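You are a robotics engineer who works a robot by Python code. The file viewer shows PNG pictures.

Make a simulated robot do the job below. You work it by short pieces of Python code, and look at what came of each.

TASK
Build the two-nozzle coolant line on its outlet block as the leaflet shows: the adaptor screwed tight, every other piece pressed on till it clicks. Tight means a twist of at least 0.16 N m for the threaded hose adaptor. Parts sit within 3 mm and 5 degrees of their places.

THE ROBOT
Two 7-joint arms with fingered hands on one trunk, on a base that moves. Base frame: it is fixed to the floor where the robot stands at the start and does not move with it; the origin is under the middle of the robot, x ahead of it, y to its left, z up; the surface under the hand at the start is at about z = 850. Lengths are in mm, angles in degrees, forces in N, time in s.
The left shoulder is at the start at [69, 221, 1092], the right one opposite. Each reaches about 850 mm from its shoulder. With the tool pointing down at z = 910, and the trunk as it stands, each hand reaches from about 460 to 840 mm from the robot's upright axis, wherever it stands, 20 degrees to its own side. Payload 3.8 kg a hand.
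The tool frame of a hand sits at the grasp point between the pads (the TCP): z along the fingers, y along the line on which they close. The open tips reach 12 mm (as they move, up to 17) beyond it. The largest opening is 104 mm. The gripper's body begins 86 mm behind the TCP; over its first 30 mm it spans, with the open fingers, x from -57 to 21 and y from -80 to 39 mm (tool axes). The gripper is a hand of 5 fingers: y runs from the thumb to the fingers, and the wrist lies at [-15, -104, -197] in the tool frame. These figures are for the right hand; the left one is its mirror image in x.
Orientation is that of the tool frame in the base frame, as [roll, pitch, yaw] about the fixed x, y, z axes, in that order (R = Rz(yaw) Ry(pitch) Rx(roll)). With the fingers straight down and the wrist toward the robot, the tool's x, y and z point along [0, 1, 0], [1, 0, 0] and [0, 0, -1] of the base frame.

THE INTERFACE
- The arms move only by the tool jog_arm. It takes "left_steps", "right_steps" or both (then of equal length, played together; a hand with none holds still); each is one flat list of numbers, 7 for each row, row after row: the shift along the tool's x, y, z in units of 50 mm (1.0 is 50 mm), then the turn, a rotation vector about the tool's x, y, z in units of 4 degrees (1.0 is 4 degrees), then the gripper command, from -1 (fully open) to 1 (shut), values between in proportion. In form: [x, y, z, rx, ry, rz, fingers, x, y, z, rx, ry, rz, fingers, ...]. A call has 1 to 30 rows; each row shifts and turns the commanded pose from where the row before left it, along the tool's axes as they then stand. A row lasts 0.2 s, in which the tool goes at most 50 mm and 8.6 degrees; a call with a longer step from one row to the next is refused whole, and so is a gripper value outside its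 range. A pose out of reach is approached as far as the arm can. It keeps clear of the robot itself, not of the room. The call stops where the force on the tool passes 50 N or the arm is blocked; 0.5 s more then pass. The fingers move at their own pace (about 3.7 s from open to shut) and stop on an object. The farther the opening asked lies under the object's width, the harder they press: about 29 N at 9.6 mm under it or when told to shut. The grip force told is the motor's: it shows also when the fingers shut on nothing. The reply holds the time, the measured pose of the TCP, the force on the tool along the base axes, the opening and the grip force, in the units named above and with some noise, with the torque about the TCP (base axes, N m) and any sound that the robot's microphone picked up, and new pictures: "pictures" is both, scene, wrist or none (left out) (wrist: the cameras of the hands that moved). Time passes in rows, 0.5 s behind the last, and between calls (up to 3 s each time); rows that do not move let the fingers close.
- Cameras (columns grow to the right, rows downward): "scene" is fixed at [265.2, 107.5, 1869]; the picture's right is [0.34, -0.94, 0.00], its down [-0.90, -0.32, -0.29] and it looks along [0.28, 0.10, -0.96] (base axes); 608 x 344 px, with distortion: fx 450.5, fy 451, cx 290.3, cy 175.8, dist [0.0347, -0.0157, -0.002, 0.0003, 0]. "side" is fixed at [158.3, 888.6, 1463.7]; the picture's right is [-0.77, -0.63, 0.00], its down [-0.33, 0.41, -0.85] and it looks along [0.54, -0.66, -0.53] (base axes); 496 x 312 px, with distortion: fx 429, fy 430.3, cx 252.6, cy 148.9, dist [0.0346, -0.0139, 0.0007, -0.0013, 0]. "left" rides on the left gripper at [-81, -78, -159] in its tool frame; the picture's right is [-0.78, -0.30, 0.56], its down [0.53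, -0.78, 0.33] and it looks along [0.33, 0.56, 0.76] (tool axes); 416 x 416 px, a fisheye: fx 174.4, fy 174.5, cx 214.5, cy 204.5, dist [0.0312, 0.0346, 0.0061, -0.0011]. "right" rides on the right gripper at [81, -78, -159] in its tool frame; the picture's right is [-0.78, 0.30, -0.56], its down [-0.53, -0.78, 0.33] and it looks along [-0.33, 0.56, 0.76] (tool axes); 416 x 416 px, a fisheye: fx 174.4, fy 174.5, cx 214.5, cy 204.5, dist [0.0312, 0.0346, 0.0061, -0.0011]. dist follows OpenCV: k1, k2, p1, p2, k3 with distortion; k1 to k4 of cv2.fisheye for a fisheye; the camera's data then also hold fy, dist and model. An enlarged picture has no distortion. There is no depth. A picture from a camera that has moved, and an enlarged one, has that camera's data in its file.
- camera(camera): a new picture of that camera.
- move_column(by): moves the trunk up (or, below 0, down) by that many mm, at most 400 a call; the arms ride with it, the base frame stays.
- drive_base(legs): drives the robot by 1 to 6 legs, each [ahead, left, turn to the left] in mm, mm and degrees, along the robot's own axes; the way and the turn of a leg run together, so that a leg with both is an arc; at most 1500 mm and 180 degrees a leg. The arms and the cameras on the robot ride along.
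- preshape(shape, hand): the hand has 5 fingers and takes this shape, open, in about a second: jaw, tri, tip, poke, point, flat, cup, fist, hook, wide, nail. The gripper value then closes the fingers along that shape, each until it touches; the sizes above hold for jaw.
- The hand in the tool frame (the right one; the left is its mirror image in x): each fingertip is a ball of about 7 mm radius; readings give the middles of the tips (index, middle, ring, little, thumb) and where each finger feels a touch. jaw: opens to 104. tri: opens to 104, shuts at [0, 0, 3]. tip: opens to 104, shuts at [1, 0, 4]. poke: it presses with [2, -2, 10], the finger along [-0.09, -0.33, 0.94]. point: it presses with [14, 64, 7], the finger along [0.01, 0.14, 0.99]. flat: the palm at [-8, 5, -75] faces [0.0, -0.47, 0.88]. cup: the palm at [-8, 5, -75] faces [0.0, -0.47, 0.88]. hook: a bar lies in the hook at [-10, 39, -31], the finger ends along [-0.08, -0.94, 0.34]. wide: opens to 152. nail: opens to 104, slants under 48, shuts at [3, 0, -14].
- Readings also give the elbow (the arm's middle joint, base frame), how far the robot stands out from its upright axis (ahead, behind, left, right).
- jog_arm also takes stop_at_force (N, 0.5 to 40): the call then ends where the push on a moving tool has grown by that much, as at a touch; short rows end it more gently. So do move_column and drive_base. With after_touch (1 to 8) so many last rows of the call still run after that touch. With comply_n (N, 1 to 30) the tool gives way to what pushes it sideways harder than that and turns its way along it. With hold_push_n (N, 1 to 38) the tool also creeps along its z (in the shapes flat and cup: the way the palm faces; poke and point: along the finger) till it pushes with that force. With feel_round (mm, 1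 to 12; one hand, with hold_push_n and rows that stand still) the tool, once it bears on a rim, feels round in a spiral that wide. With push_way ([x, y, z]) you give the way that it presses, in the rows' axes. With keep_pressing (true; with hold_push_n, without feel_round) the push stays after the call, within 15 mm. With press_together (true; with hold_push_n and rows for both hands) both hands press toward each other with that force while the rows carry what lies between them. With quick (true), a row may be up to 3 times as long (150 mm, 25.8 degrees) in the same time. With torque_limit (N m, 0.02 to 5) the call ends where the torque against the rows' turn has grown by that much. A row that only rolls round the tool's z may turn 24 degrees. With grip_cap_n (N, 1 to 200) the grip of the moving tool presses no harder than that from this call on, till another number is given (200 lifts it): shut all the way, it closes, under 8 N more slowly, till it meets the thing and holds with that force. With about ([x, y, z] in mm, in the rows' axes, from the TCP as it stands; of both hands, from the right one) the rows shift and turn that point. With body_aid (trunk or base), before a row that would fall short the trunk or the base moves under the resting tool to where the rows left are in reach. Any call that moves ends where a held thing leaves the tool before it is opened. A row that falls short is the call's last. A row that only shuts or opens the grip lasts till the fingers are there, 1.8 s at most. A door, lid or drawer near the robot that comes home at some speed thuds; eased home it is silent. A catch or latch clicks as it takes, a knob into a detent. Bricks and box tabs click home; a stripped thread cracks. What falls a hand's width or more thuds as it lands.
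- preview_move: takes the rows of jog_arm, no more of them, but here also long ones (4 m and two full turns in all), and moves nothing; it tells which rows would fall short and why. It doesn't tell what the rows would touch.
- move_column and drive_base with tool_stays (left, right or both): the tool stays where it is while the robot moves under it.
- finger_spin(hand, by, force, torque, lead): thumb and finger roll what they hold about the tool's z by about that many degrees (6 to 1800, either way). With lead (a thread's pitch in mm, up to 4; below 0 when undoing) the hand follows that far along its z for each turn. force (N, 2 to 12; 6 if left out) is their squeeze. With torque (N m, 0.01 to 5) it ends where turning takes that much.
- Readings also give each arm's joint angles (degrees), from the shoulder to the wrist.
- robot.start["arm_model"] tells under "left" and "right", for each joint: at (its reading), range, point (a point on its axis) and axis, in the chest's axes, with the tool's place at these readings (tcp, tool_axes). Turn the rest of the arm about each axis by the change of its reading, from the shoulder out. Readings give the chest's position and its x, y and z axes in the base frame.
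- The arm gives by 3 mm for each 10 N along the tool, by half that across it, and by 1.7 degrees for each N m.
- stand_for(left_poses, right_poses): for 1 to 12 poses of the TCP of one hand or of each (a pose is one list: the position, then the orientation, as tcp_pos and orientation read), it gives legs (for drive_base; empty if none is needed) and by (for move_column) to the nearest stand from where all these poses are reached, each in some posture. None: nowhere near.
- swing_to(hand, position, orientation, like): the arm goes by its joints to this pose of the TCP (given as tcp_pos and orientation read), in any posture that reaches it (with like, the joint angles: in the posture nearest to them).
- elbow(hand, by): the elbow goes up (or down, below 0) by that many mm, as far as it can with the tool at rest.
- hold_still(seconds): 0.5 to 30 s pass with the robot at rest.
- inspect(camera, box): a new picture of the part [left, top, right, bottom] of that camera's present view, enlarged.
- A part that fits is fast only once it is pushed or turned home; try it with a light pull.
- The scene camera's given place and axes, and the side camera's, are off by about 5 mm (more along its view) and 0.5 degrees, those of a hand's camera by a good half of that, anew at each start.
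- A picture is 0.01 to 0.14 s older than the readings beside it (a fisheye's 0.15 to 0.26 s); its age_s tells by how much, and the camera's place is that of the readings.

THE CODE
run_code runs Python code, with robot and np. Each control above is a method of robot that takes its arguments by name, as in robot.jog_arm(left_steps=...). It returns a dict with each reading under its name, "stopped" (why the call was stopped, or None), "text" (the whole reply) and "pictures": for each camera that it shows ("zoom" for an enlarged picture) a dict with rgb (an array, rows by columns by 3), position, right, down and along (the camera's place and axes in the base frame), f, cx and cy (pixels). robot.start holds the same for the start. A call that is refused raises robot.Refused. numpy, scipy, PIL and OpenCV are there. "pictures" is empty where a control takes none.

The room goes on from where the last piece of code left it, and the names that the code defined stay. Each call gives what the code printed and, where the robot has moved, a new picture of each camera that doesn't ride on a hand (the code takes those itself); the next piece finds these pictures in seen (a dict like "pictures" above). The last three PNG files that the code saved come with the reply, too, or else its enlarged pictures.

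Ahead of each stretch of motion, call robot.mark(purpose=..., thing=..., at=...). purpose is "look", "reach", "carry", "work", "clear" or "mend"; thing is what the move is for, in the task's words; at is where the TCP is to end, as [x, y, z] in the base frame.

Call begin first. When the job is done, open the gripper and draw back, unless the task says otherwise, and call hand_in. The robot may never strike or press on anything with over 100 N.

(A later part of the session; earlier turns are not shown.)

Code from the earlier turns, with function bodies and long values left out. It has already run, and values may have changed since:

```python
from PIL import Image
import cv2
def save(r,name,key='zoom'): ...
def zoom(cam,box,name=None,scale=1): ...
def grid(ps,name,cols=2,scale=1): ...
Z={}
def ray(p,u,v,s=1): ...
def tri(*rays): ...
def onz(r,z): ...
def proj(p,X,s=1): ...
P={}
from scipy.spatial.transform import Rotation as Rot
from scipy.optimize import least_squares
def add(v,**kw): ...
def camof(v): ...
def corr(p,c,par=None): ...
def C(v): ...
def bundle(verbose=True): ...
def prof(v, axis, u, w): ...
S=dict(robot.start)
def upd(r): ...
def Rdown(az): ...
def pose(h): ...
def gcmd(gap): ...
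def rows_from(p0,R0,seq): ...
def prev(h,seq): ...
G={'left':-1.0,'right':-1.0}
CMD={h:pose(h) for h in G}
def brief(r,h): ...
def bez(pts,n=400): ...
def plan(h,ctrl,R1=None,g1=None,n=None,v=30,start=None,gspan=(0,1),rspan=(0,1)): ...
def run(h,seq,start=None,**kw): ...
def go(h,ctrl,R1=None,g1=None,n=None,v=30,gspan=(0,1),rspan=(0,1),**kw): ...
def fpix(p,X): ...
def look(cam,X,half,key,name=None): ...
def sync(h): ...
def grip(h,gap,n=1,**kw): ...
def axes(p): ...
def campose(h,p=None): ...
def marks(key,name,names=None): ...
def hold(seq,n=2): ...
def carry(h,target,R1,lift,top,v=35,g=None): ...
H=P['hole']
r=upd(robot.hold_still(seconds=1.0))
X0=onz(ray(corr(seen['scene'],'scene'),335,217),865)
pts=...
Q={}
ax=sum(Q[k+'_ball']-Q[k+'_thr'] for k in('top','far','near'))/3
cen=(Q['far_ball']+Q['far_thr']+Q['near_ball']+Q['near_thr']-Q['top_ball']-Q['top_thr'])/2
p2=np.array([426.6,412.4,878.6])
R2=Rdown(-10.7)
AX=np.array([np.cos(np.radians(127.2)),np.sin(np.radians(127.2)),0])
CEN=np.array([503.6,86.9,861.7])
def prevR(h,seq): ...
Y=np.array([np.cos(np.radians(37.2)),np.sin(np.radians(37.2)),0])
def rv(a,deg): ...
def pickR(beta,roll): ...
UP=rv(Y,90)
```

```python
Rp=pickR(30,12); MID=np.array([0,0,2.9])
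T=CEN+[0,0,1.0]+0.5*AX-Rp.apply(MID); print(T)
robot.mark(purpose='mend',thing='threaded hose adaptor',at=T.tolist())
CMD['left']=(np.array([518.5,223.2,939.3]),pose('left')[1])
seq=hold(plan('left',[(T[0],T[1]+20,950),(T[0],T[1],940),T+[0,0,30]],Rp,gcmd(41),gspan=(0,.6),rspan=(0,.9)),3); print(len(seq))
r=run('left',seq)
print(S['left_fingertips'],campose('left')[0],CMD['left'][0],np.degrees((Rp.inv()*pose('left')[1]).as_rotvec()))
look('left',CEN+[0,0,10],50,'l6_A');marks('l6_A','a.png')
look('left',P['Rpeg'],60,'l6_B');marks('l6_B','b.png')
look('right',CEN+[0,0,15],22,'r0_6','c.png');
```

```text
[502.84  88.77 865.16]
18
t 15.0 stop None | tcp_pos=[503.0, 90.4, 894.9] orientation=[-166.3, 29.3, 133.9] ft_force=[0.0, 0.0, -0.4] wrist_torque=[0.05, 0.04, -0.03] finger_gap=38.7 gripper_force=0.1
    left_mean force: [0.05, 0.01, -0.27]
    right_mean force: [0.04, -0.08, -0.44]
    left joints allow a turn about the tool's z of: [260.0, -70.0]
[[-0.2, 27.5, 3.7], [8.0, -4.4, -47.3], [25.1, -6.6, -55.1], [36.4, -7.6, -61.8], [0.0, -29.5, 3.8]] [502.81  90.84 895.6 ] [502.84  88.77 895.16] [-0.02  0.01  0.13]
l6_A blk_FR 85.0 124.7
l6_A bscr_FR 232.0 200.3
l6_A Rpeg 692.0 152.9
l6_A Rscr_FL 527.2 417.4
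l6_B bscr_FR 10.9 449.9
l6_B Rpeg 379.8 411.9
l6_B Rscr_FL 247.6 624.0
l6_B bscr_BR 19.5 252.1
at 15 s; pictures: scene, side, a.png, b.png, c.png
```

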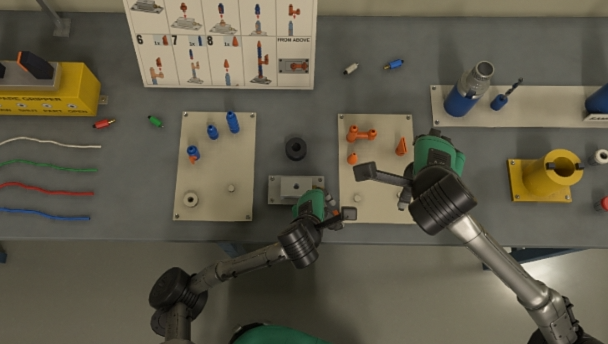

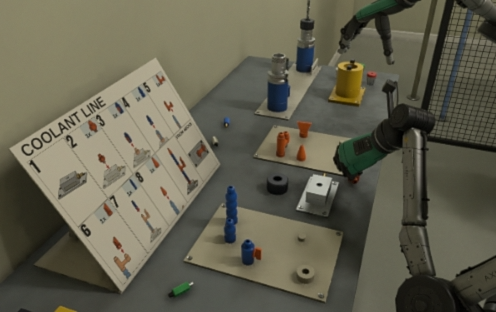

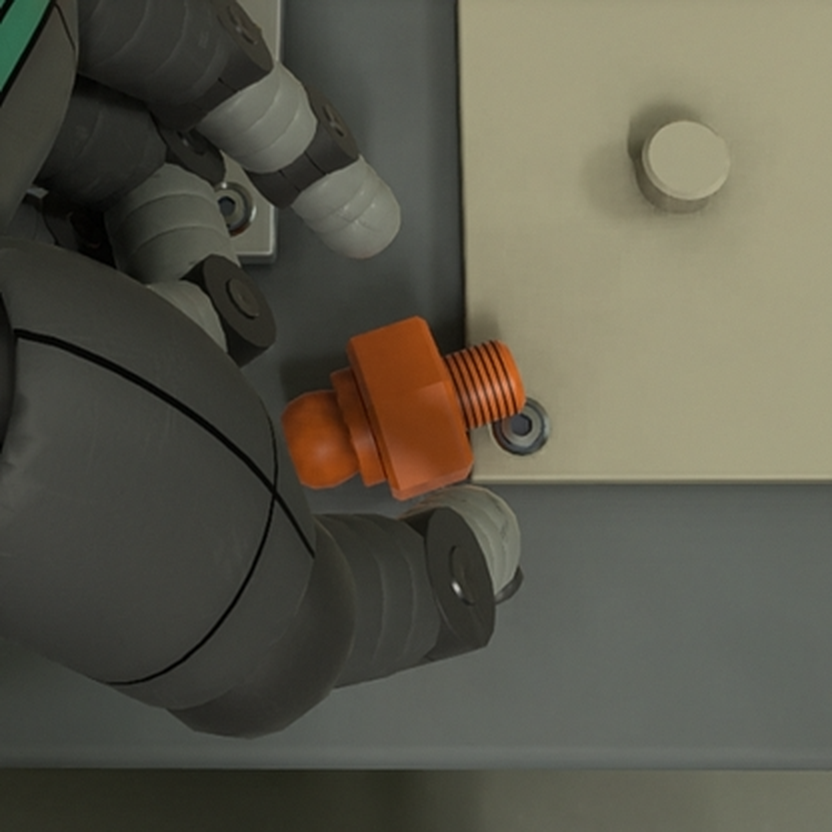

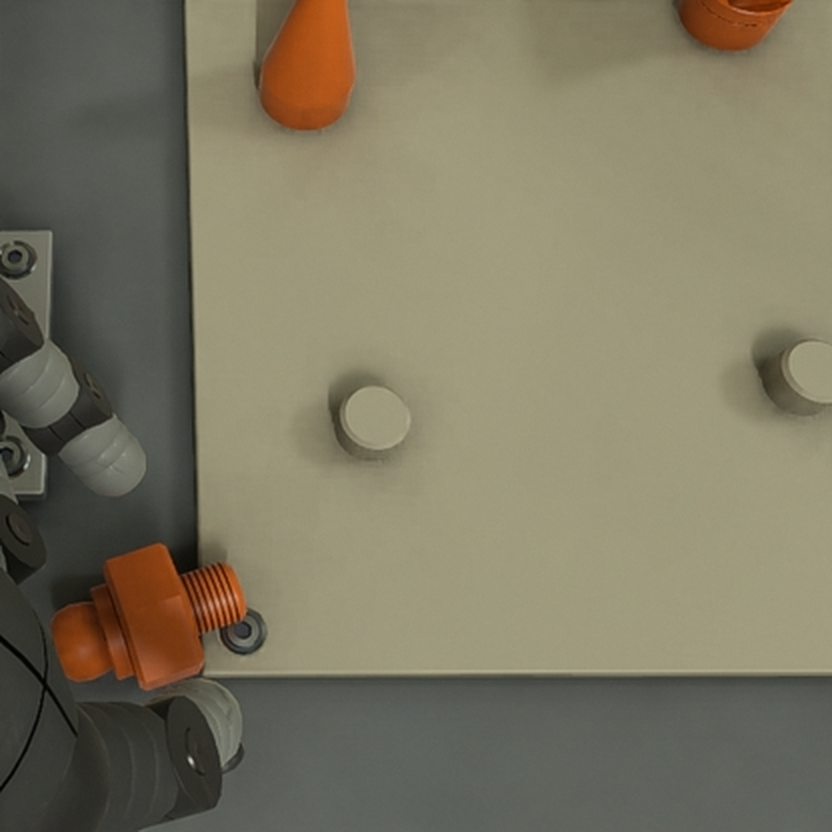

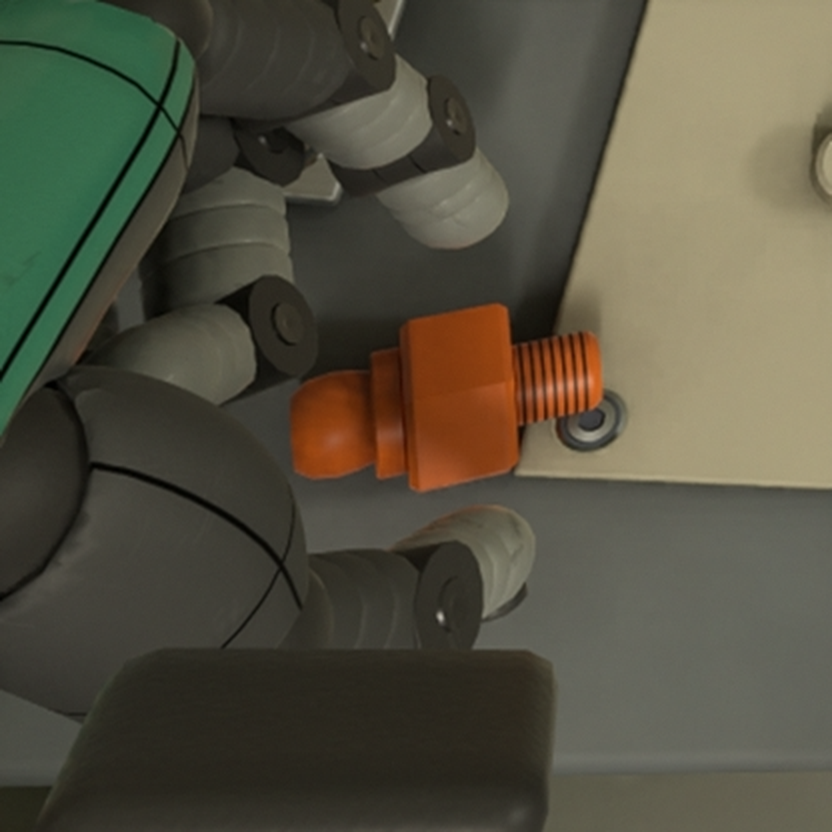

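```python
def pnp(h,ob,sig=1.2):
    # true TCP in map coordinates, from landmarks seen in the hand camera (shift + small turn)
    def f(x):
        R=[]
        for n,v,a,b in ob:
            c=corr(C(v),h,np.r_[0,0,0,x[3:]]); c['position']=c['position']+x[:3]
            R.append(proj(c,P[n] if isinstance(n,str) else n,2)-[a,b])
        return np.r_[np.concatenate(R),x[:3]/sig,x[3:]/0.05]
    s=least_squares(f,np.zeros(6)); p,R=campose(h,Z[ob[0][1]])
    print('shift',s.x,'res',s.fun[:-6].round(1)); return p+s.x[:3],R,s.x
pt,Rt,dx=pnp('left',[('Rpeg','l6_A',686,160),('Rscr_FL','l6_A',521,425),('bscr_FR','l6_A',227,207),('bscr_BR','l6_B',15,258)])
print(pt)
pc,Rc=campose('left',Z['l6_A'])
print('tip pred',proj(C('l6_A'),pc+Rc.apply([0,27.5,3.6]),2),Z['l6_A']['f']*2*7/209)
print('r cam',proj(C('r0_6'),pt+Rc.apply([0,27.5,3.6]),2),proj(C('r0_6'),pt+Rc.apply([0,-29.5,3.6]),2),proj(C('r0_6'),P['Rscr_FL'],2),Z['r0_6']['f'])
c=C('l6_A');c['position']=c['position']+dx[:3]
X,e=tri(ray(c,357,215,2),ray(C('r0_6'),454,201,2)); print(X,e,Rc.inv().apply(X-pt))
for k in Q: print(k,proj(c,Q[k],2))
```

```text
shift [ 1.38 -0.6   0.65  0.01  0.01  0.  ] res [ 0.   0.2  0.1 -0.3 -0.4  0.3  0.5 -0.5]
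[504.19  90.24 896.25]
tip pred [349.57 210.8 ] 43.86220095693779
r cam [445.11 197.83] [469.45 573.41] [591.21 418.48] 1024.3
[526.46 103.55 885.65] [0.04, 0.04] [ 0.06 27.42  5.77]
top_ball [376.7  405.74]
top_thr [446.3  382.46]
far_ball [353.61 339.16]
far_thr [418.65 317.72]
near_ball [402.89 490.55]
near_thr [472.01 467.73]
bore [293.53 449.11]
at 15 s; pictures: none, as the robot has not moved
```

```python
CMD['left']=(np.array([504.3,89.4,895.2]),Rp)
r=go('left',[T+[0,0,12],T],n=5,stop_at_force=4)
if not r['stopped']:
    r=grip('left',18,3,grip_cap_n=6)
print(S['left_fingertips'],campose('left')[0])
look('left',CEN,45,'l7_A');marks('l7_A','a.png')
look('right',CEN,20,'r0_7','b.png');
```

```text
t 17.3 stop stopped in row 5 (left hand): the force on the tool changed by as much as was asked; the commanded pose now lies on the row's line, as far along as the tool got | tcp_pos=[503.5, 87.4, 867.8] orientation=[-166.7, 29.4, 133.7] ft_force=[0.6, -0.3, 1.2] wrist_torque=[-0.02, -0.04, -0.01] finger_gap=39.8 gripper_force=0.0
    left_touch: [[4.9, 27.6, 10.7], -, -, -, -]
    left joints allow a turn about the tool's z of: [80.0, -70.0]
    stopped in row 5 (left hand): the force on the tool changed by as much as was asked; the commanded pose now lies on the row's line, as far along as the tool got
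[[-0.2, 27.5, 3.7], [8.0, -4.4, -47.3], [25.1, -6.6, -55.1], [36.4, -7.6, -61.8], [0.0, -29.5, 3.8]] [501.36  88.46 868.19]
l7_A bscr_FR 182.2 145.2
l7_A Rpeg 762.1 83.9
l7_A Rscr_FL 553.7 415.1
at 17 s; pictures: scene, side, a.png, b.png
```

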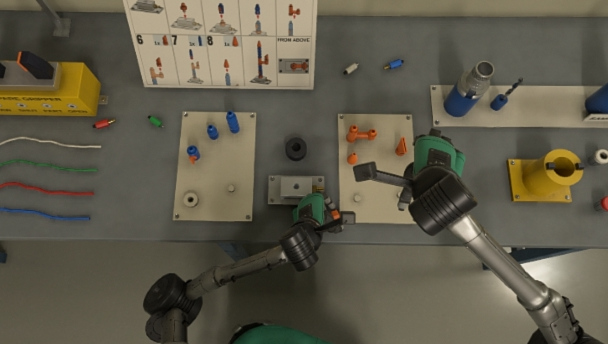

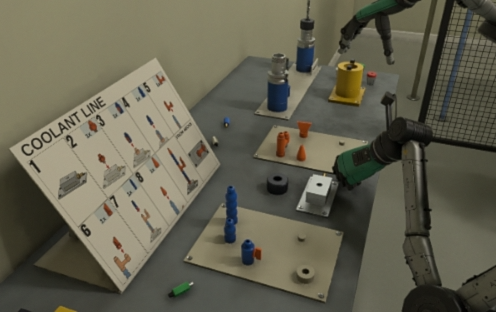

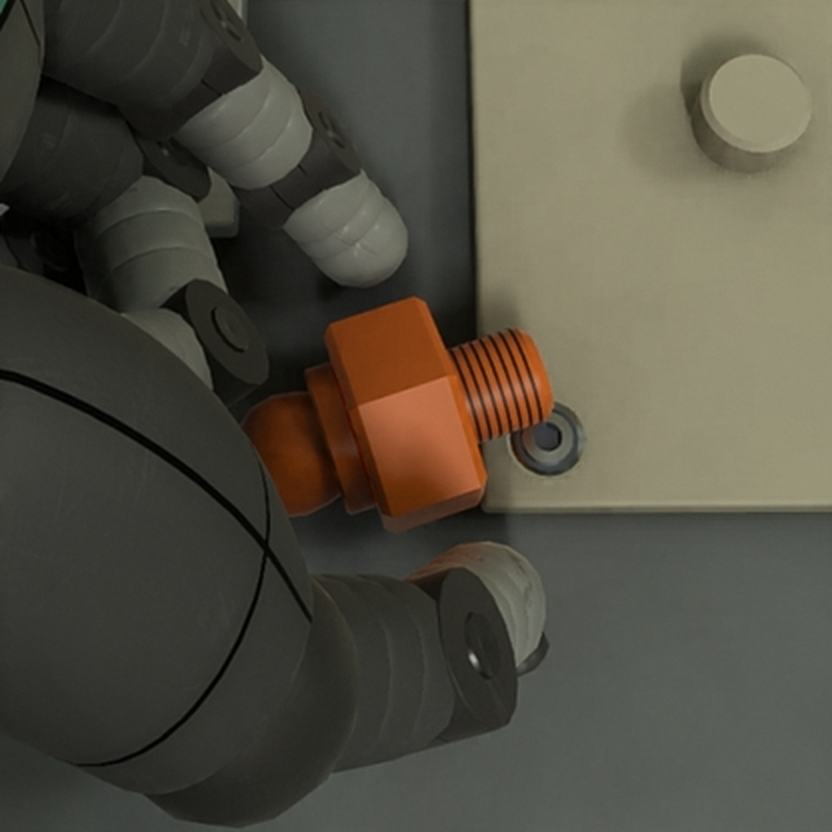

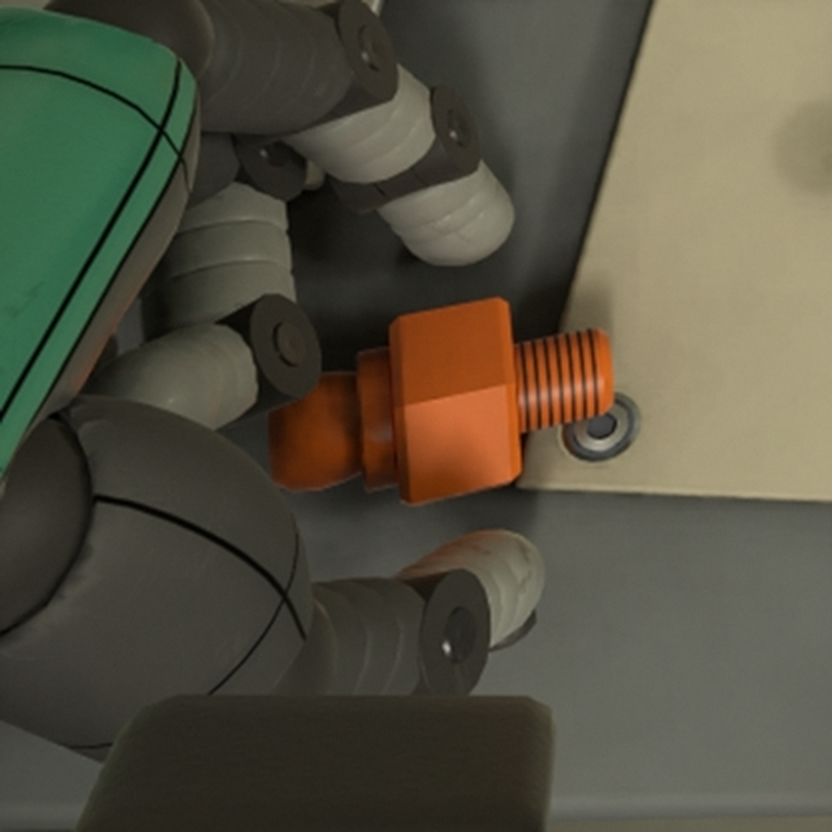

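```python
CMD['left']=(np.array([502.8,88.5,867.5]),Rp)
q=CMD['left'][0]+1.5*AX+[0,0,0.2]
r=run('left',[(q,Rp,gcmd(35))]+[(q,Rp,gcmd(18))]*3,grip_cap_n=6)
print(S['left_fingertips'],campose('left')[0])
look('left',CEN,45,'l7_A');marks('l7_A','a.png')
look('right',CEN,20,'r0_7','b.png');
```

```text
t 18.9 stop None | tcp_pos=[502.2, 89.1, 867.5] orientation=[-166.5, 29.4, 133.8] ft_force=[0.4, 0.3, -0.7] wrist_torque=[-0.02, -0.02, -0.03] finger_gap=24.7 gripper_force=5.2
    left_mean force: [-0.35, 0.04, 0.33]
    left_touch: [[-1.1, 13.0, 2.6], -, -, -, [1.4, -14.2, 4.2]]
    right_mean force: [-0.18, 0.0, -0.03]
    left joints allow a turn about the tool's z of: [80.0, -70.0]
[[-0.8, 18.9, 4.2], [8.7, -3.2, -57.8], [25.0, -6.6, -65.2], [37.8, -5.7, -69.0], [-0.3, -20.4, 3.4]] [501.18  90.3  867.4 ]
l7_A bscr_FR 183.7 145.1
l7_A Rpeg 767.4 83.0
l7_A Rscr_FL 558.5 416.6
at 19 s; pictures: scene, side, a.png, b.png
```

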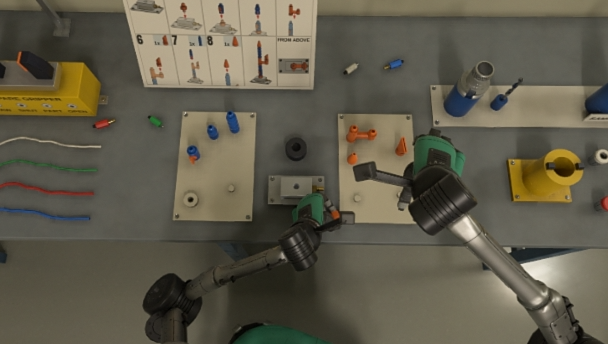

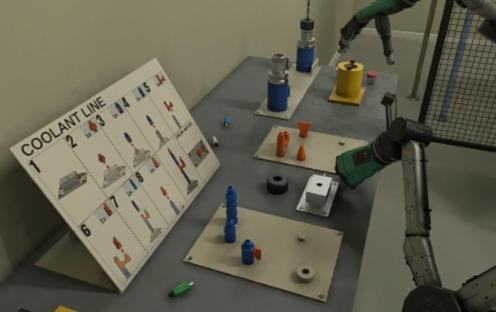

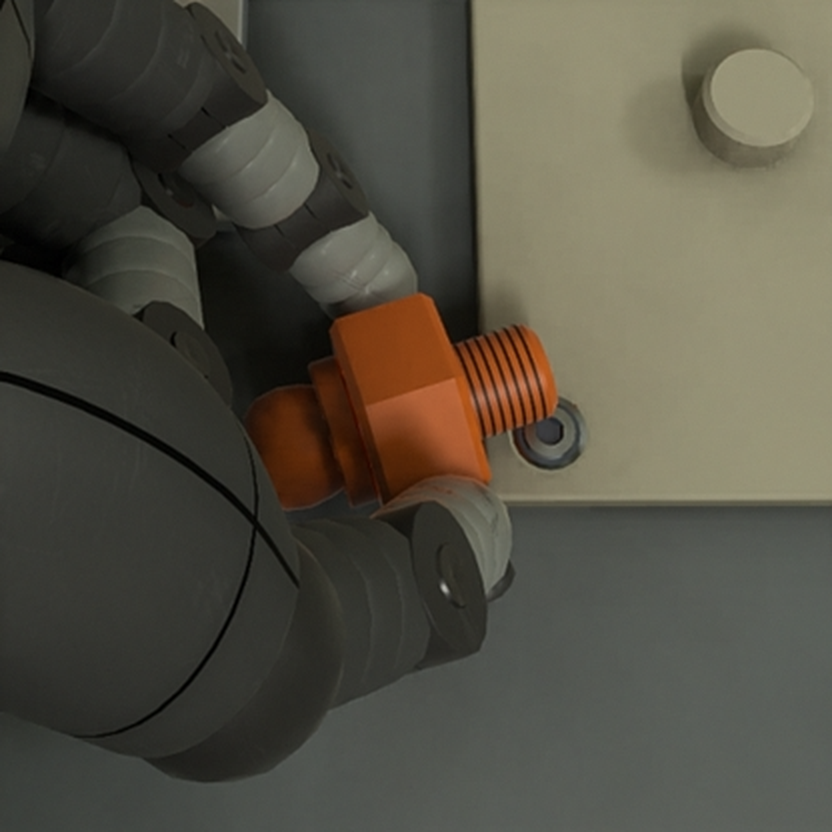

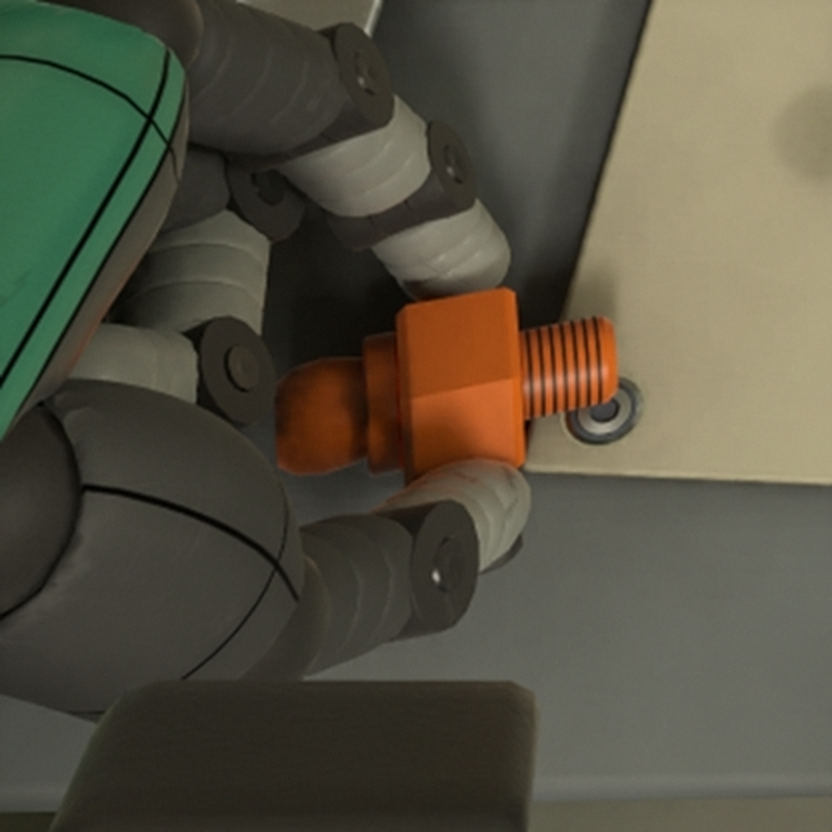

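```python
p,R=CMD['left']; g=G['left']
r=run('left',hold([(p+[0,0,z],R,g) for z in (2,7,14,20,23)],2))
print(S['left_fingertips'],campose('left')[0])
look('left',CEN+[0,0,23],45,'l8_A');marks('l8_A','a.png')
look('right',CEN+[0,0,23],20,'r0_8','b.png');
```

```text
t 20.4 stop None | tcp_pos=[500.6, 88.6, 892.4] orientation=[-166.5, 29.4, 133.8] ft_force=[-0.5, -0.4, 0.2] wrist_torque=[0.01, -0.01, 0.02] finger_gap=24.7 gripper_force=6.1
    left_mean force: [0.17, 0.19, -0.26]
    left_touch: [[-1.2, 12.6, 3.1], -, -, -, [0.6, -13.8, 3.8]]
    right_mean force: [0.4, 0.16, 0.34]
    left joints allow a turn about the tool's z of: [260.0, -70.0]
[[-0.8, 18.9, 4.2], [7.7, -2.4, -58.7], [24.7, -3.3, -66.2], [37.4, -6.2, -71.5], [-0.3, -20.4, 3.4]] [501.62  89.23 892.09]
l8_A blk_FR 39.7 112.3
l8_A bscr_FR 208.7 201.8
l8_A Rpeg 735.7 148.4
l8_A Rscr_FL 546.0 450.3
at 20 s; pictures: scene, side, a.png, b.png
```

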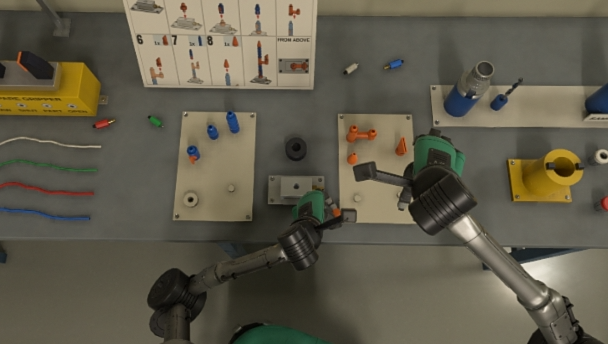

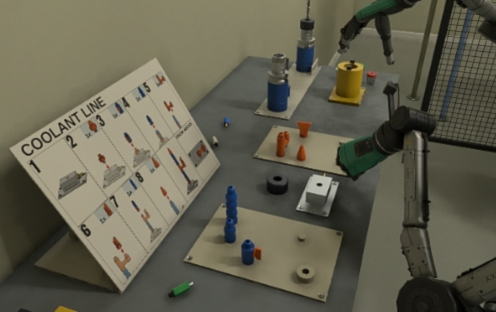

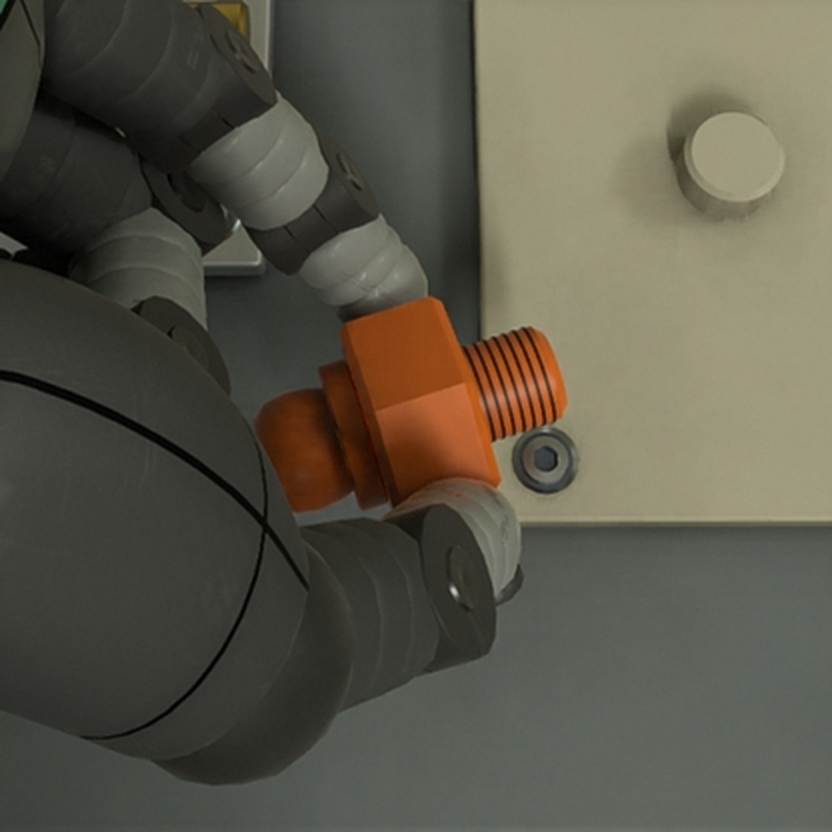

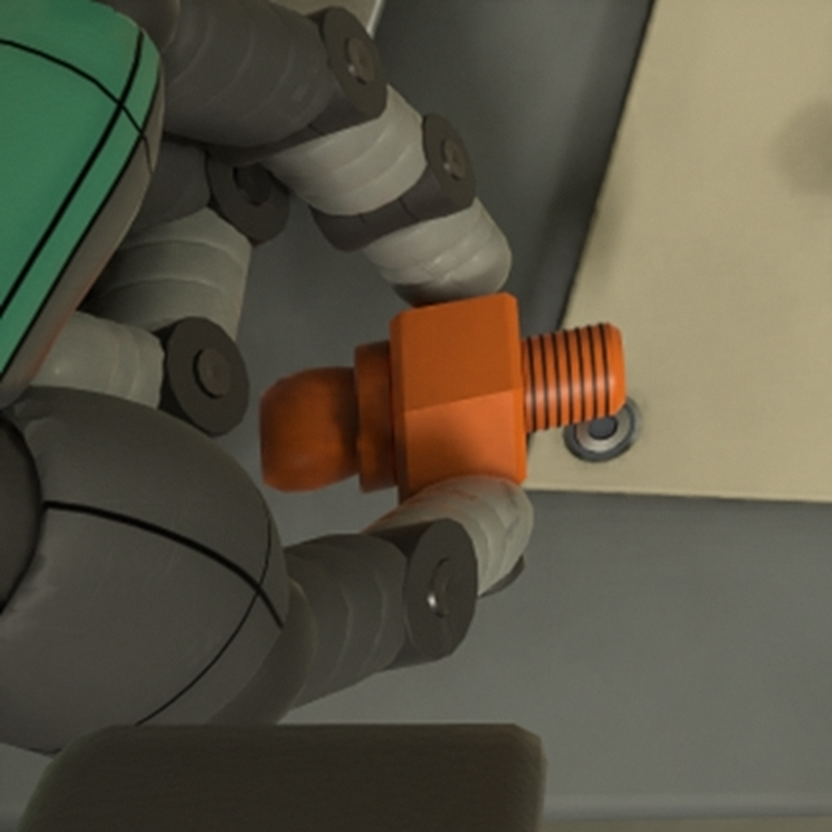

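```python
cin=Rp.inv().apply(CEN+[0,0,0.5]-np.array([501.9,89.7,867.7])); print(cin)
Rq=rv([0,0,1],-110)*UP*Rp; print(np.degrees((Rp.inv()*Rq).magnitude()),Rq.apply([-81,-78,-159]),Rq.apply([15,-104,-197]),Rq.apply([0,1,0]))
H=P['hole']; T=np.array([H[0],H[1],912])-Rq.apply(cin)
robot.mark(purpose='mend',thing='threaded hose adaptor',at=(T-[0,0,12]).tolist())
p=CMD['left'][0]
seq=hold(plan('left',[(p[0],p[1],945),(p[0],p[1],950),(T[0],T[1],950),T],Rq,n=17,rspan=(0.05,0.92)),3)
print([round(q[2]+R_.apply([-81,-78,-159])[2]) for q,R_,_ in seq])
print(robot.preview_move(left_steps=rows_from(*CMD['left'],seq))['text'])
r=run('left',seq)
print(S['left_fingertips'],campose('left')[0],T)
look('left',H+[0,0,10],50,'l9_A');marks('l9_A','a.png')
look('right',H+[0,0,20],24,'r0_9','b.png');look('side',H+[0,0,20],20,'d_9');look('scene',H+[0,0,20],16,'s_9');grid([Z['d_9'],Z['s_9']],'c.png',1,2)
```

```text
[-0.1   0.81  6.35]
132.14507055848216 [-193.61  -18.85    9.35] [-193.12   11.21  111.49] [ 0.49 -0.87  0.  ]
[1083, 1087, 1092, 1095, 1096, 1093, 1081, 1063, 1040, 1016, 992, 971, 952, 936, 930, 926, 925, 925, 925, 925]
every row is in reach
left fingertips at the last pose, as now bent (base frame): [[540.0, 176.0, 913.0], [487.0, 169.0, 952.0], [488.0, 172.0, 970.0], [488.0, 175.0, 983.0], [521.0, 209.0, 914.0]]
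Traceback (most recent call last):
  File "code30", line 9, in <module>
    r=run('left',seq)
  File "code13", line 26, in run
    r=upd(robot.jog_arm(**{h+'_steps':rows_from(p0,R0,seq)},**kw))
          ~~~~~~~~~~~~~^^^^^^^^^^^^^^^^^^^^^^^^^^^^^^^^^^^^^^^^^^
Refused: row 4 steps farther than a row can; nothing moved
at 20 s; pictures: scene, side
```

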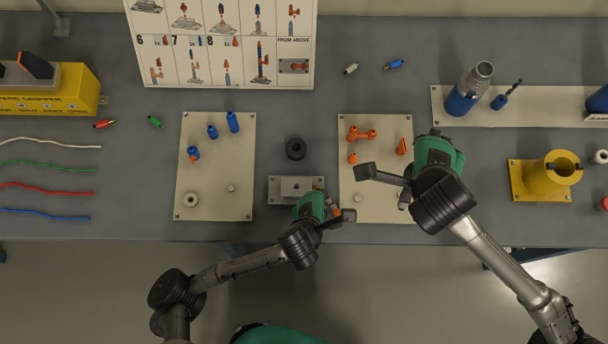

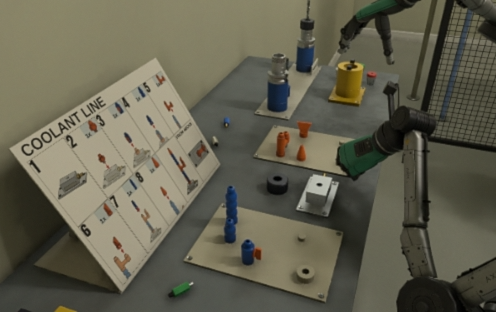

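```python
Rq=rv([0,0,1],-92)*UP*Rp; print(np.degrees((Rp.inv()*Rq).magnitude()),Rq.apply([-81,-78,-159]),Rq.apply([15,-104,-197]),Rq.apply([0,1,0]))
T=np.array([H[0],H[1],912])-Rq.apply(cin)
seq=hold(plan('left',[(p[0],p[1],945),(p[0],p[1],950),(T[0],T[1],950),T],Rq,n=24),3)
pv=robot.preview_move(left_steps=rows_from(*CMD['left'],seq))['text']; print(pv)
if pv.startswith('every'):
    r=run('left',seq)
    print(S['left_fingertips'],campose('left')[0],T)
    look('left',H+[0,0,10],50,'l9_A');marks('l9_A','a.png')
    look('right',H+[0,0,20],24,'r0_9','b.png');look('side',H+[0,0,20],20,'d_9');look('scene',H+[0,0,20],16,'s_9');grid([Z['d_9'],Z['s_9']],'c.png',1,2)
```

```text
121.16134060310314 [-178.31  -77.75    9.35] [-187.13  -49.01  111.49] [ 0.73 -0.68  0.  ]
every row is in reach
left fingertips at the last pose, as now bent (base frame): [[545.0, 179.0, 913.0], [496.0, 156.0, 952.0], [496.0, 159.0, 970.0], [496.0, 161.0, 983.0], [517.0, 204.0, 914.0]]
t 25.9 stop None | tcp_pos=[529.7, 189.0, 916.5] orientation=[179.9, -59.7, 47.4] ft_force=[0.1, -0.2, 0.0] wrist_torque=[-0.01, 0.02, 0.02] finger_gap=24.7 gripper_force=5.7
    left_mean force: [0.16, -0.29, 0.01]
    left_touch: [[-1.5, 12.6, 3.4], -, -, -, [0.1, -13.6, 4.4]]
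    right_mean force: [0.12, -0.22, 0.22]
    left joints allow a turn about the tool's z of: [230.0, -160.0]
[[-0.8, 18.9, 4.2], [7.7, -2.4, -58.7], [24.7, -3.3, -66.2], [37.4, -6.2, -71.5], [-0.3, -20.4, 3.4]] [528.59 189.69 915.31] [530.61 189.57 915.26]
l9_A hole 459.0 373.4
l9_A blk_FL 575.9 625.9
l9_A blk_BL 497.3 570.4
l9_A blk_BR 369.5 174.4
l9_A blk_FR 414.7 135.4
l9_A bscr_BL 684.2 637.4
l9_A Lscr_BR 531.8 696.5
l9_A Rcor_BL 314.8 17.1
l9_A bscr_BR 475.0 21.4
at 26 s; pictures: scene, side, a.png, b.png, c.png
```

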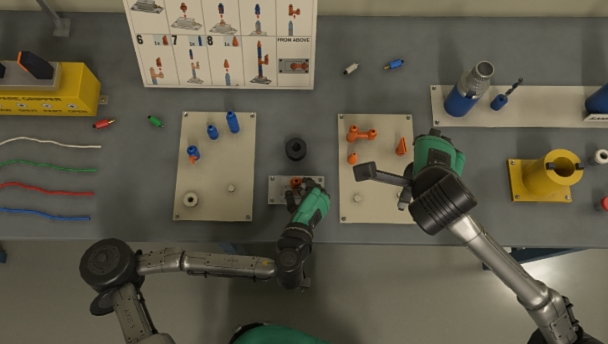

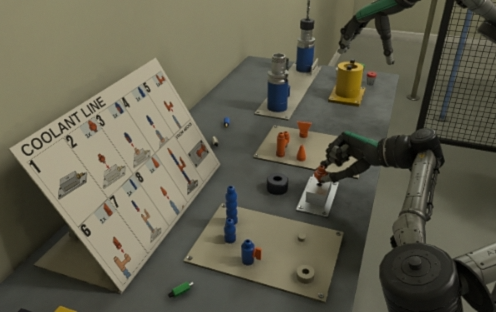

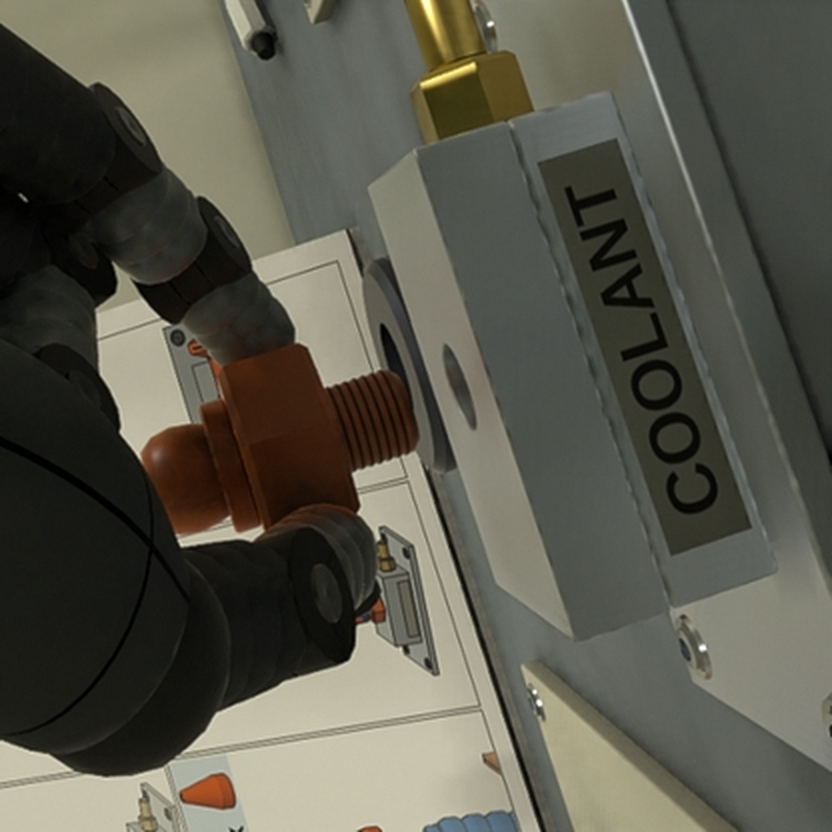

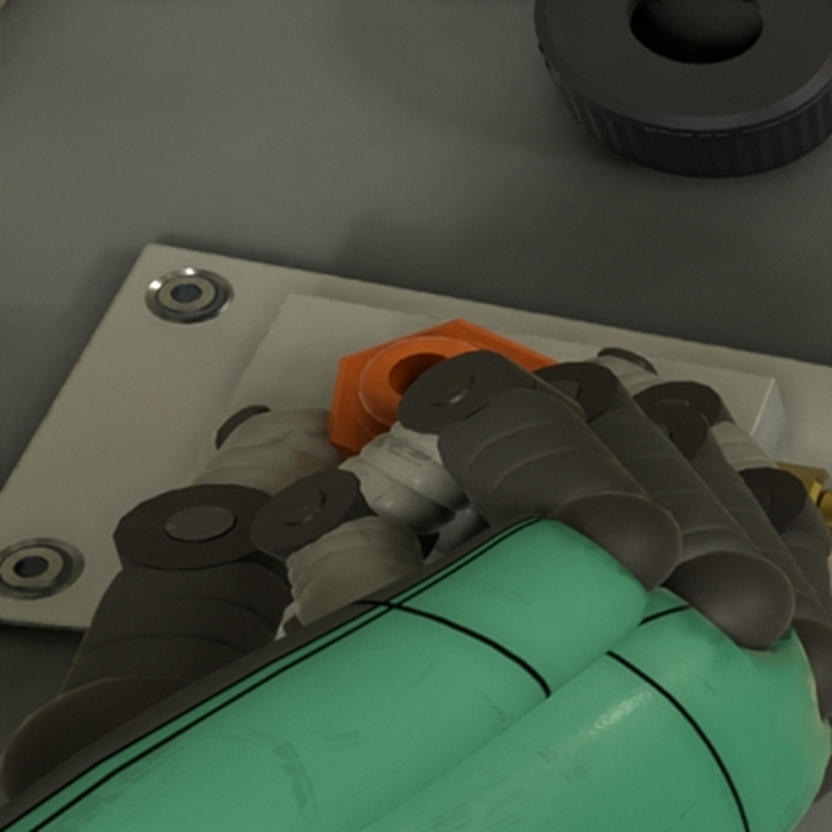

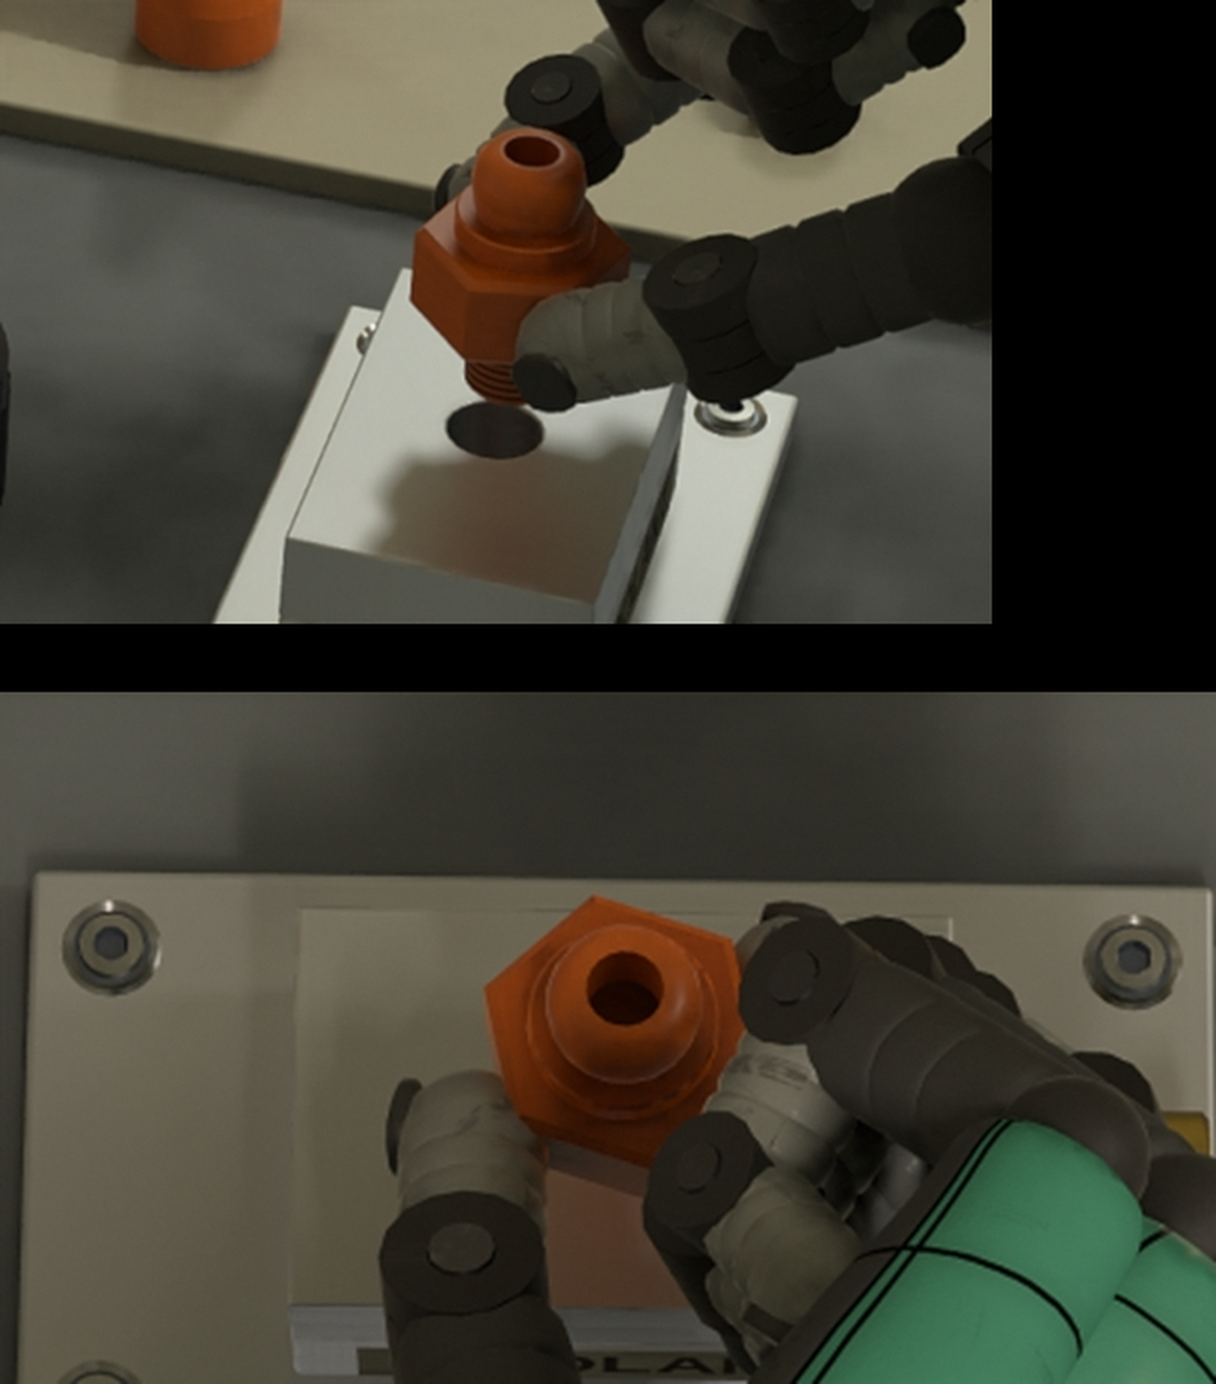

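```python
top,e=tri(ray(C('d_9'),531,151,2),ray(C('s_9'),624,296,2)); print(top,e,top-H)
print('hole in side',proj(C('d_9'),H,2),'screws scene',proj(C('s_9'),P['bscr_BL'],2)+[0,692],proj(C('s_9'),P['bscr_BR'],2)+[0,692])
pt,Rt,dx=pnp('left',[('hole','l9_A',460,386),('blk_FL','l9_A',576,640),('blk_BL','l9_A',497,584),('blk_BR','l9_A',368,186),('blk_FR','l9_A',415,149)])
print(pt)
def Cx(v,dx):
    c=corr(C(v),camof(v),np.r_[0,0,0,dx[3:]]); c['position']=c['position']+dx[:3]; return c
def overlay(c,top,ax,rings,s=2):
    im=Image.fromarray(c['rgb']); im=np.array(im.resize((im.width*s,im.height*s),Image.LANCZOS)); im=np.clip(255*(im/255.)**0.7,0,255).astype(np.uint8)
    ax=np.array(ax,float)/np.linalg.norm(ax); a=np.cross(ax,[1,0,0]);a/=np.linalg.norm(a);b=np.cross(ax,a);t=np.linspace(0,2*np.pi,49)[:,None]
    for d,r_ in rings:
        uv=proj(c,top-ax*d+r_*(np.cos(t)*a+np.sin(t)*b),s)
        cv2.polylines(im,[np.round(uv*16).astype(np.int32)],False,(0,255,0),1,cv2.LINE_AA,4)
    return im
AD=[(0,3.7),(5.5,7.75),(11.5,9.75),(28.5,6.5),(39.5,6.5)]
grid([overlay(Cx('l9_A',dx),top,[0,0,1],AD,4)[560:1200,200:1100],overlay(C('d_9'),top,[0,0,1],AD,3)[140:780,400:1300],overlay(C('s_9'),top,[0,0,1],AD,2)[:640,200:1100]],'a.png',2)
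for a,b in [((593,204),(415,233)),((485,301),(466,292))]:
    X,e=tri(ray(C('s_9'),*a,2),ray(C('d_9'),*b,2));print(X-top,np.hypot(*(X-top)[:2]),e)
```

```text
[533.34 192.8  933.25] [0.06, 0.06] [-1.57 -0.22 48.94]
hole in side [493.23 429.95] screws scene [110.61 941.97] [1133.25  956.86]
shift [ 0.62 -1.64 -0.56  0.03  0.01  0.  ] res [-1.1  0.3  0.1  1.   0.3 -1.5  1.3 -0.3 -0.4  0.1]
[529.22 188.05 914.75]
[ 12.68   7.77 -15.33] 14.873971840107881 [0.11, 0.11]
[ -0.48  14.8  -15.86] 14.8081571109065 [0.41, 0.41]
at 26 s; pictures: a.png
```

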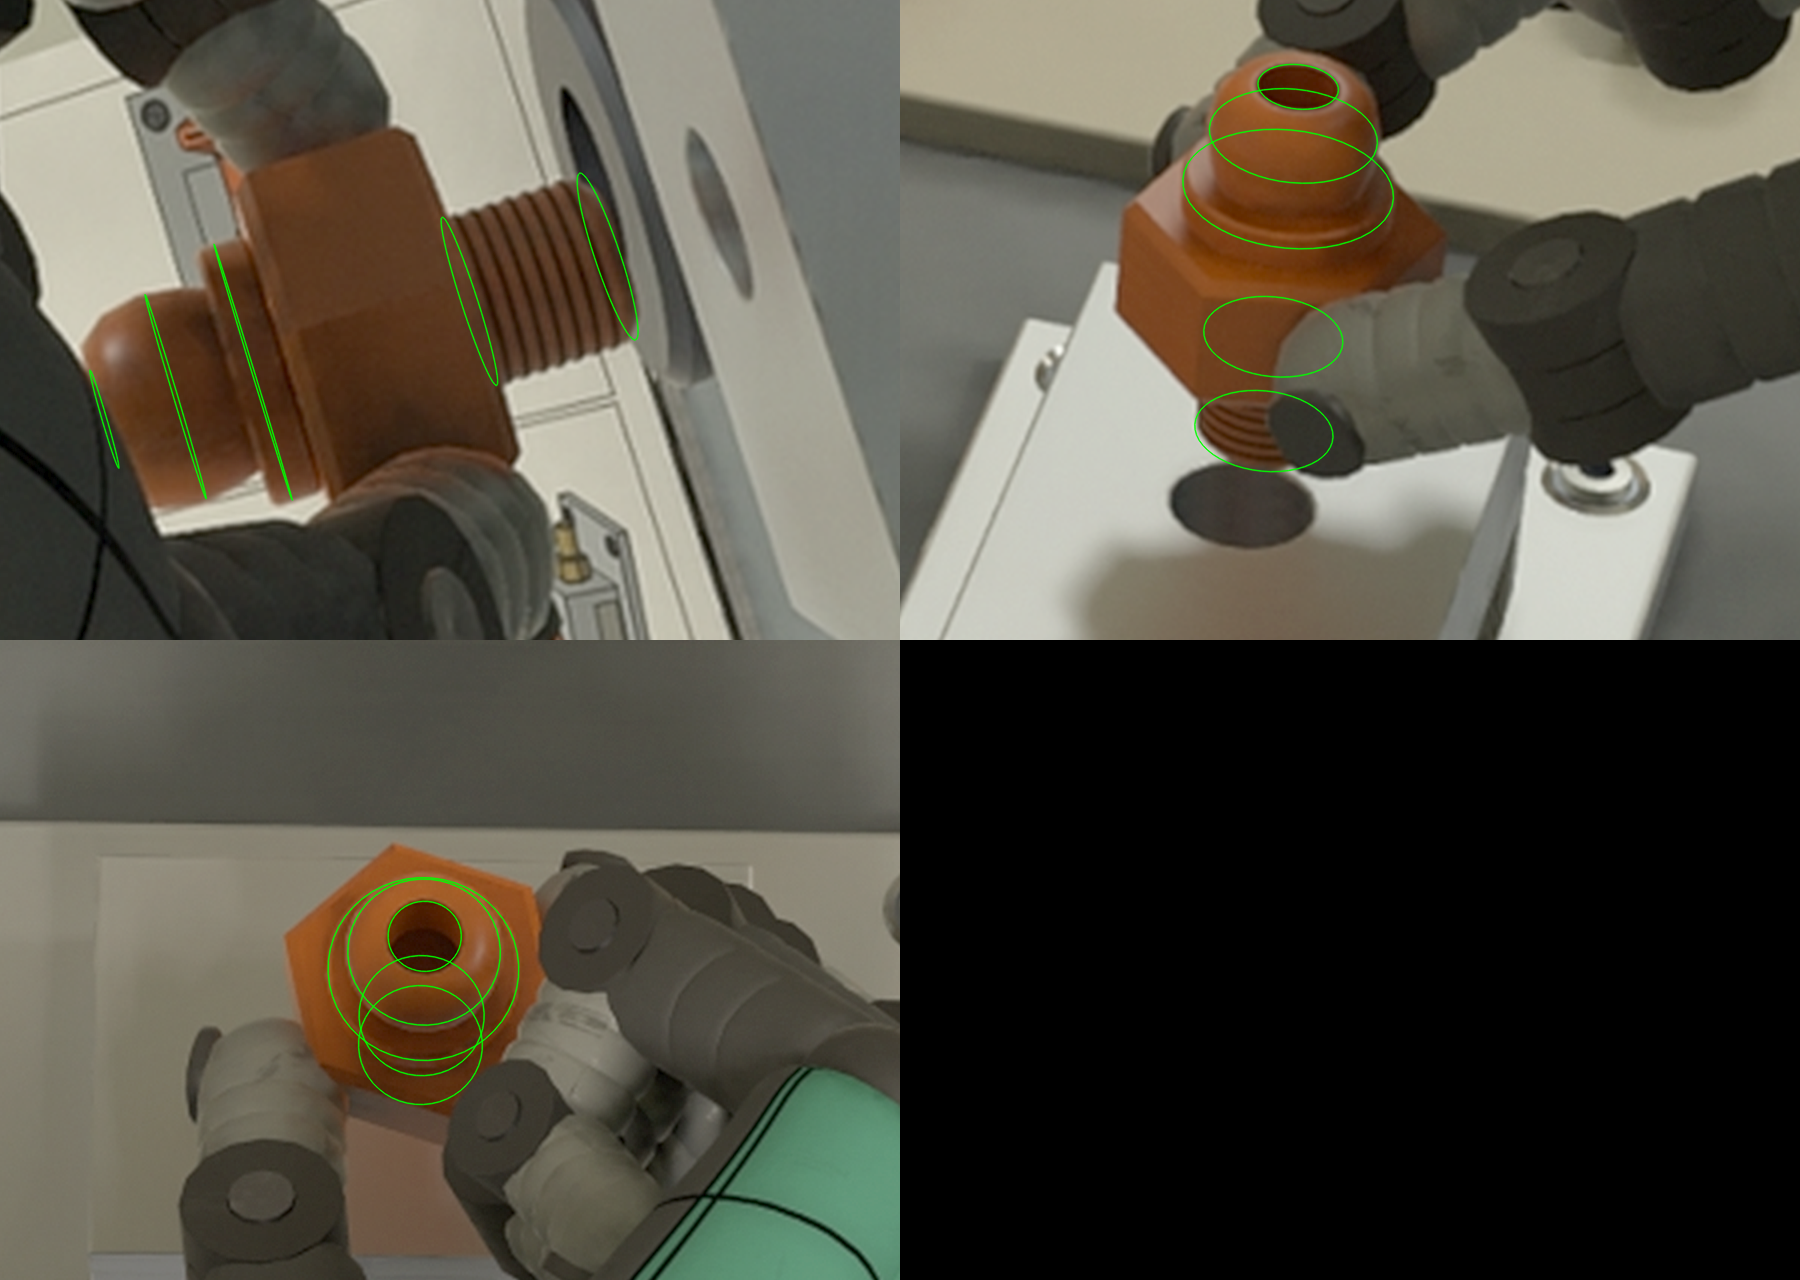

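```python
robot.mark(purpose='carry',thing='threaded hose adaptor',at=(T+[1.5,0.2,-14]).tolist())
p,R=CMD['left']; g=G['left']; q=p+[1.5,0.2,0]
seq=[(p+[0.9,0.1,-1.5],R,g)]+[(q-[0,0,z],R,g) for z in [4,6,7.5,8.7,9.9,11.1,12.3,13.5,14.7,15.9,17.1,18.3,19.5]]
r=run('left',seq,stop_at_force=2.5)
def views(X,k,half=50):
    look('left',X,half,'l%s_A'%k);marks('l%s_A'%k,'a.png',['hole','blk_FL','blk_FR','blk_BL','blk_BR'])
    look('side',X,20,'d_%s'%k,'b.png');look('scene',X,16,'s_%s'%k,'c.png')
views(H+[0,0,15],10)
```

```text
t 29.1 stop stopped in row 13 (left hand): the force on the tool changed by as much as was asked; the commanded pose now lies on the row's line, as far along as the tool got | tcp_pos=[530.5, 188.6, 900.3] orientation=[179.7, -59.7, 47.6] ft_force=[-0.4, 0.4, 2.0] wrist_torque=[-0.01, 0.0, 0.0] finger_gap=24.7 gripper_force=6.4
    left_touch: [[-0.8, 13.2, 3.1], -, -, -, [0.3, -14.1, 4.7]]
    left joints allow a turn about the tool's z of: [220.0, -160.0]
    stopped in row 13 (left hand): the force on the tool changed by as much as was asked; the commanded pose now lies on the row's line, as far along as the tool got
l10_A hole 509.1 364.8
l10_A blk_FL 615.5 628.2
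l10_A blk_BL 555.8 561.9
l10_A blk_BR 428.1 158.2
l10_A blk_FR 454.6 125.8
at 29 s; pictures: scene, side, a.png, b.png, c.png
```

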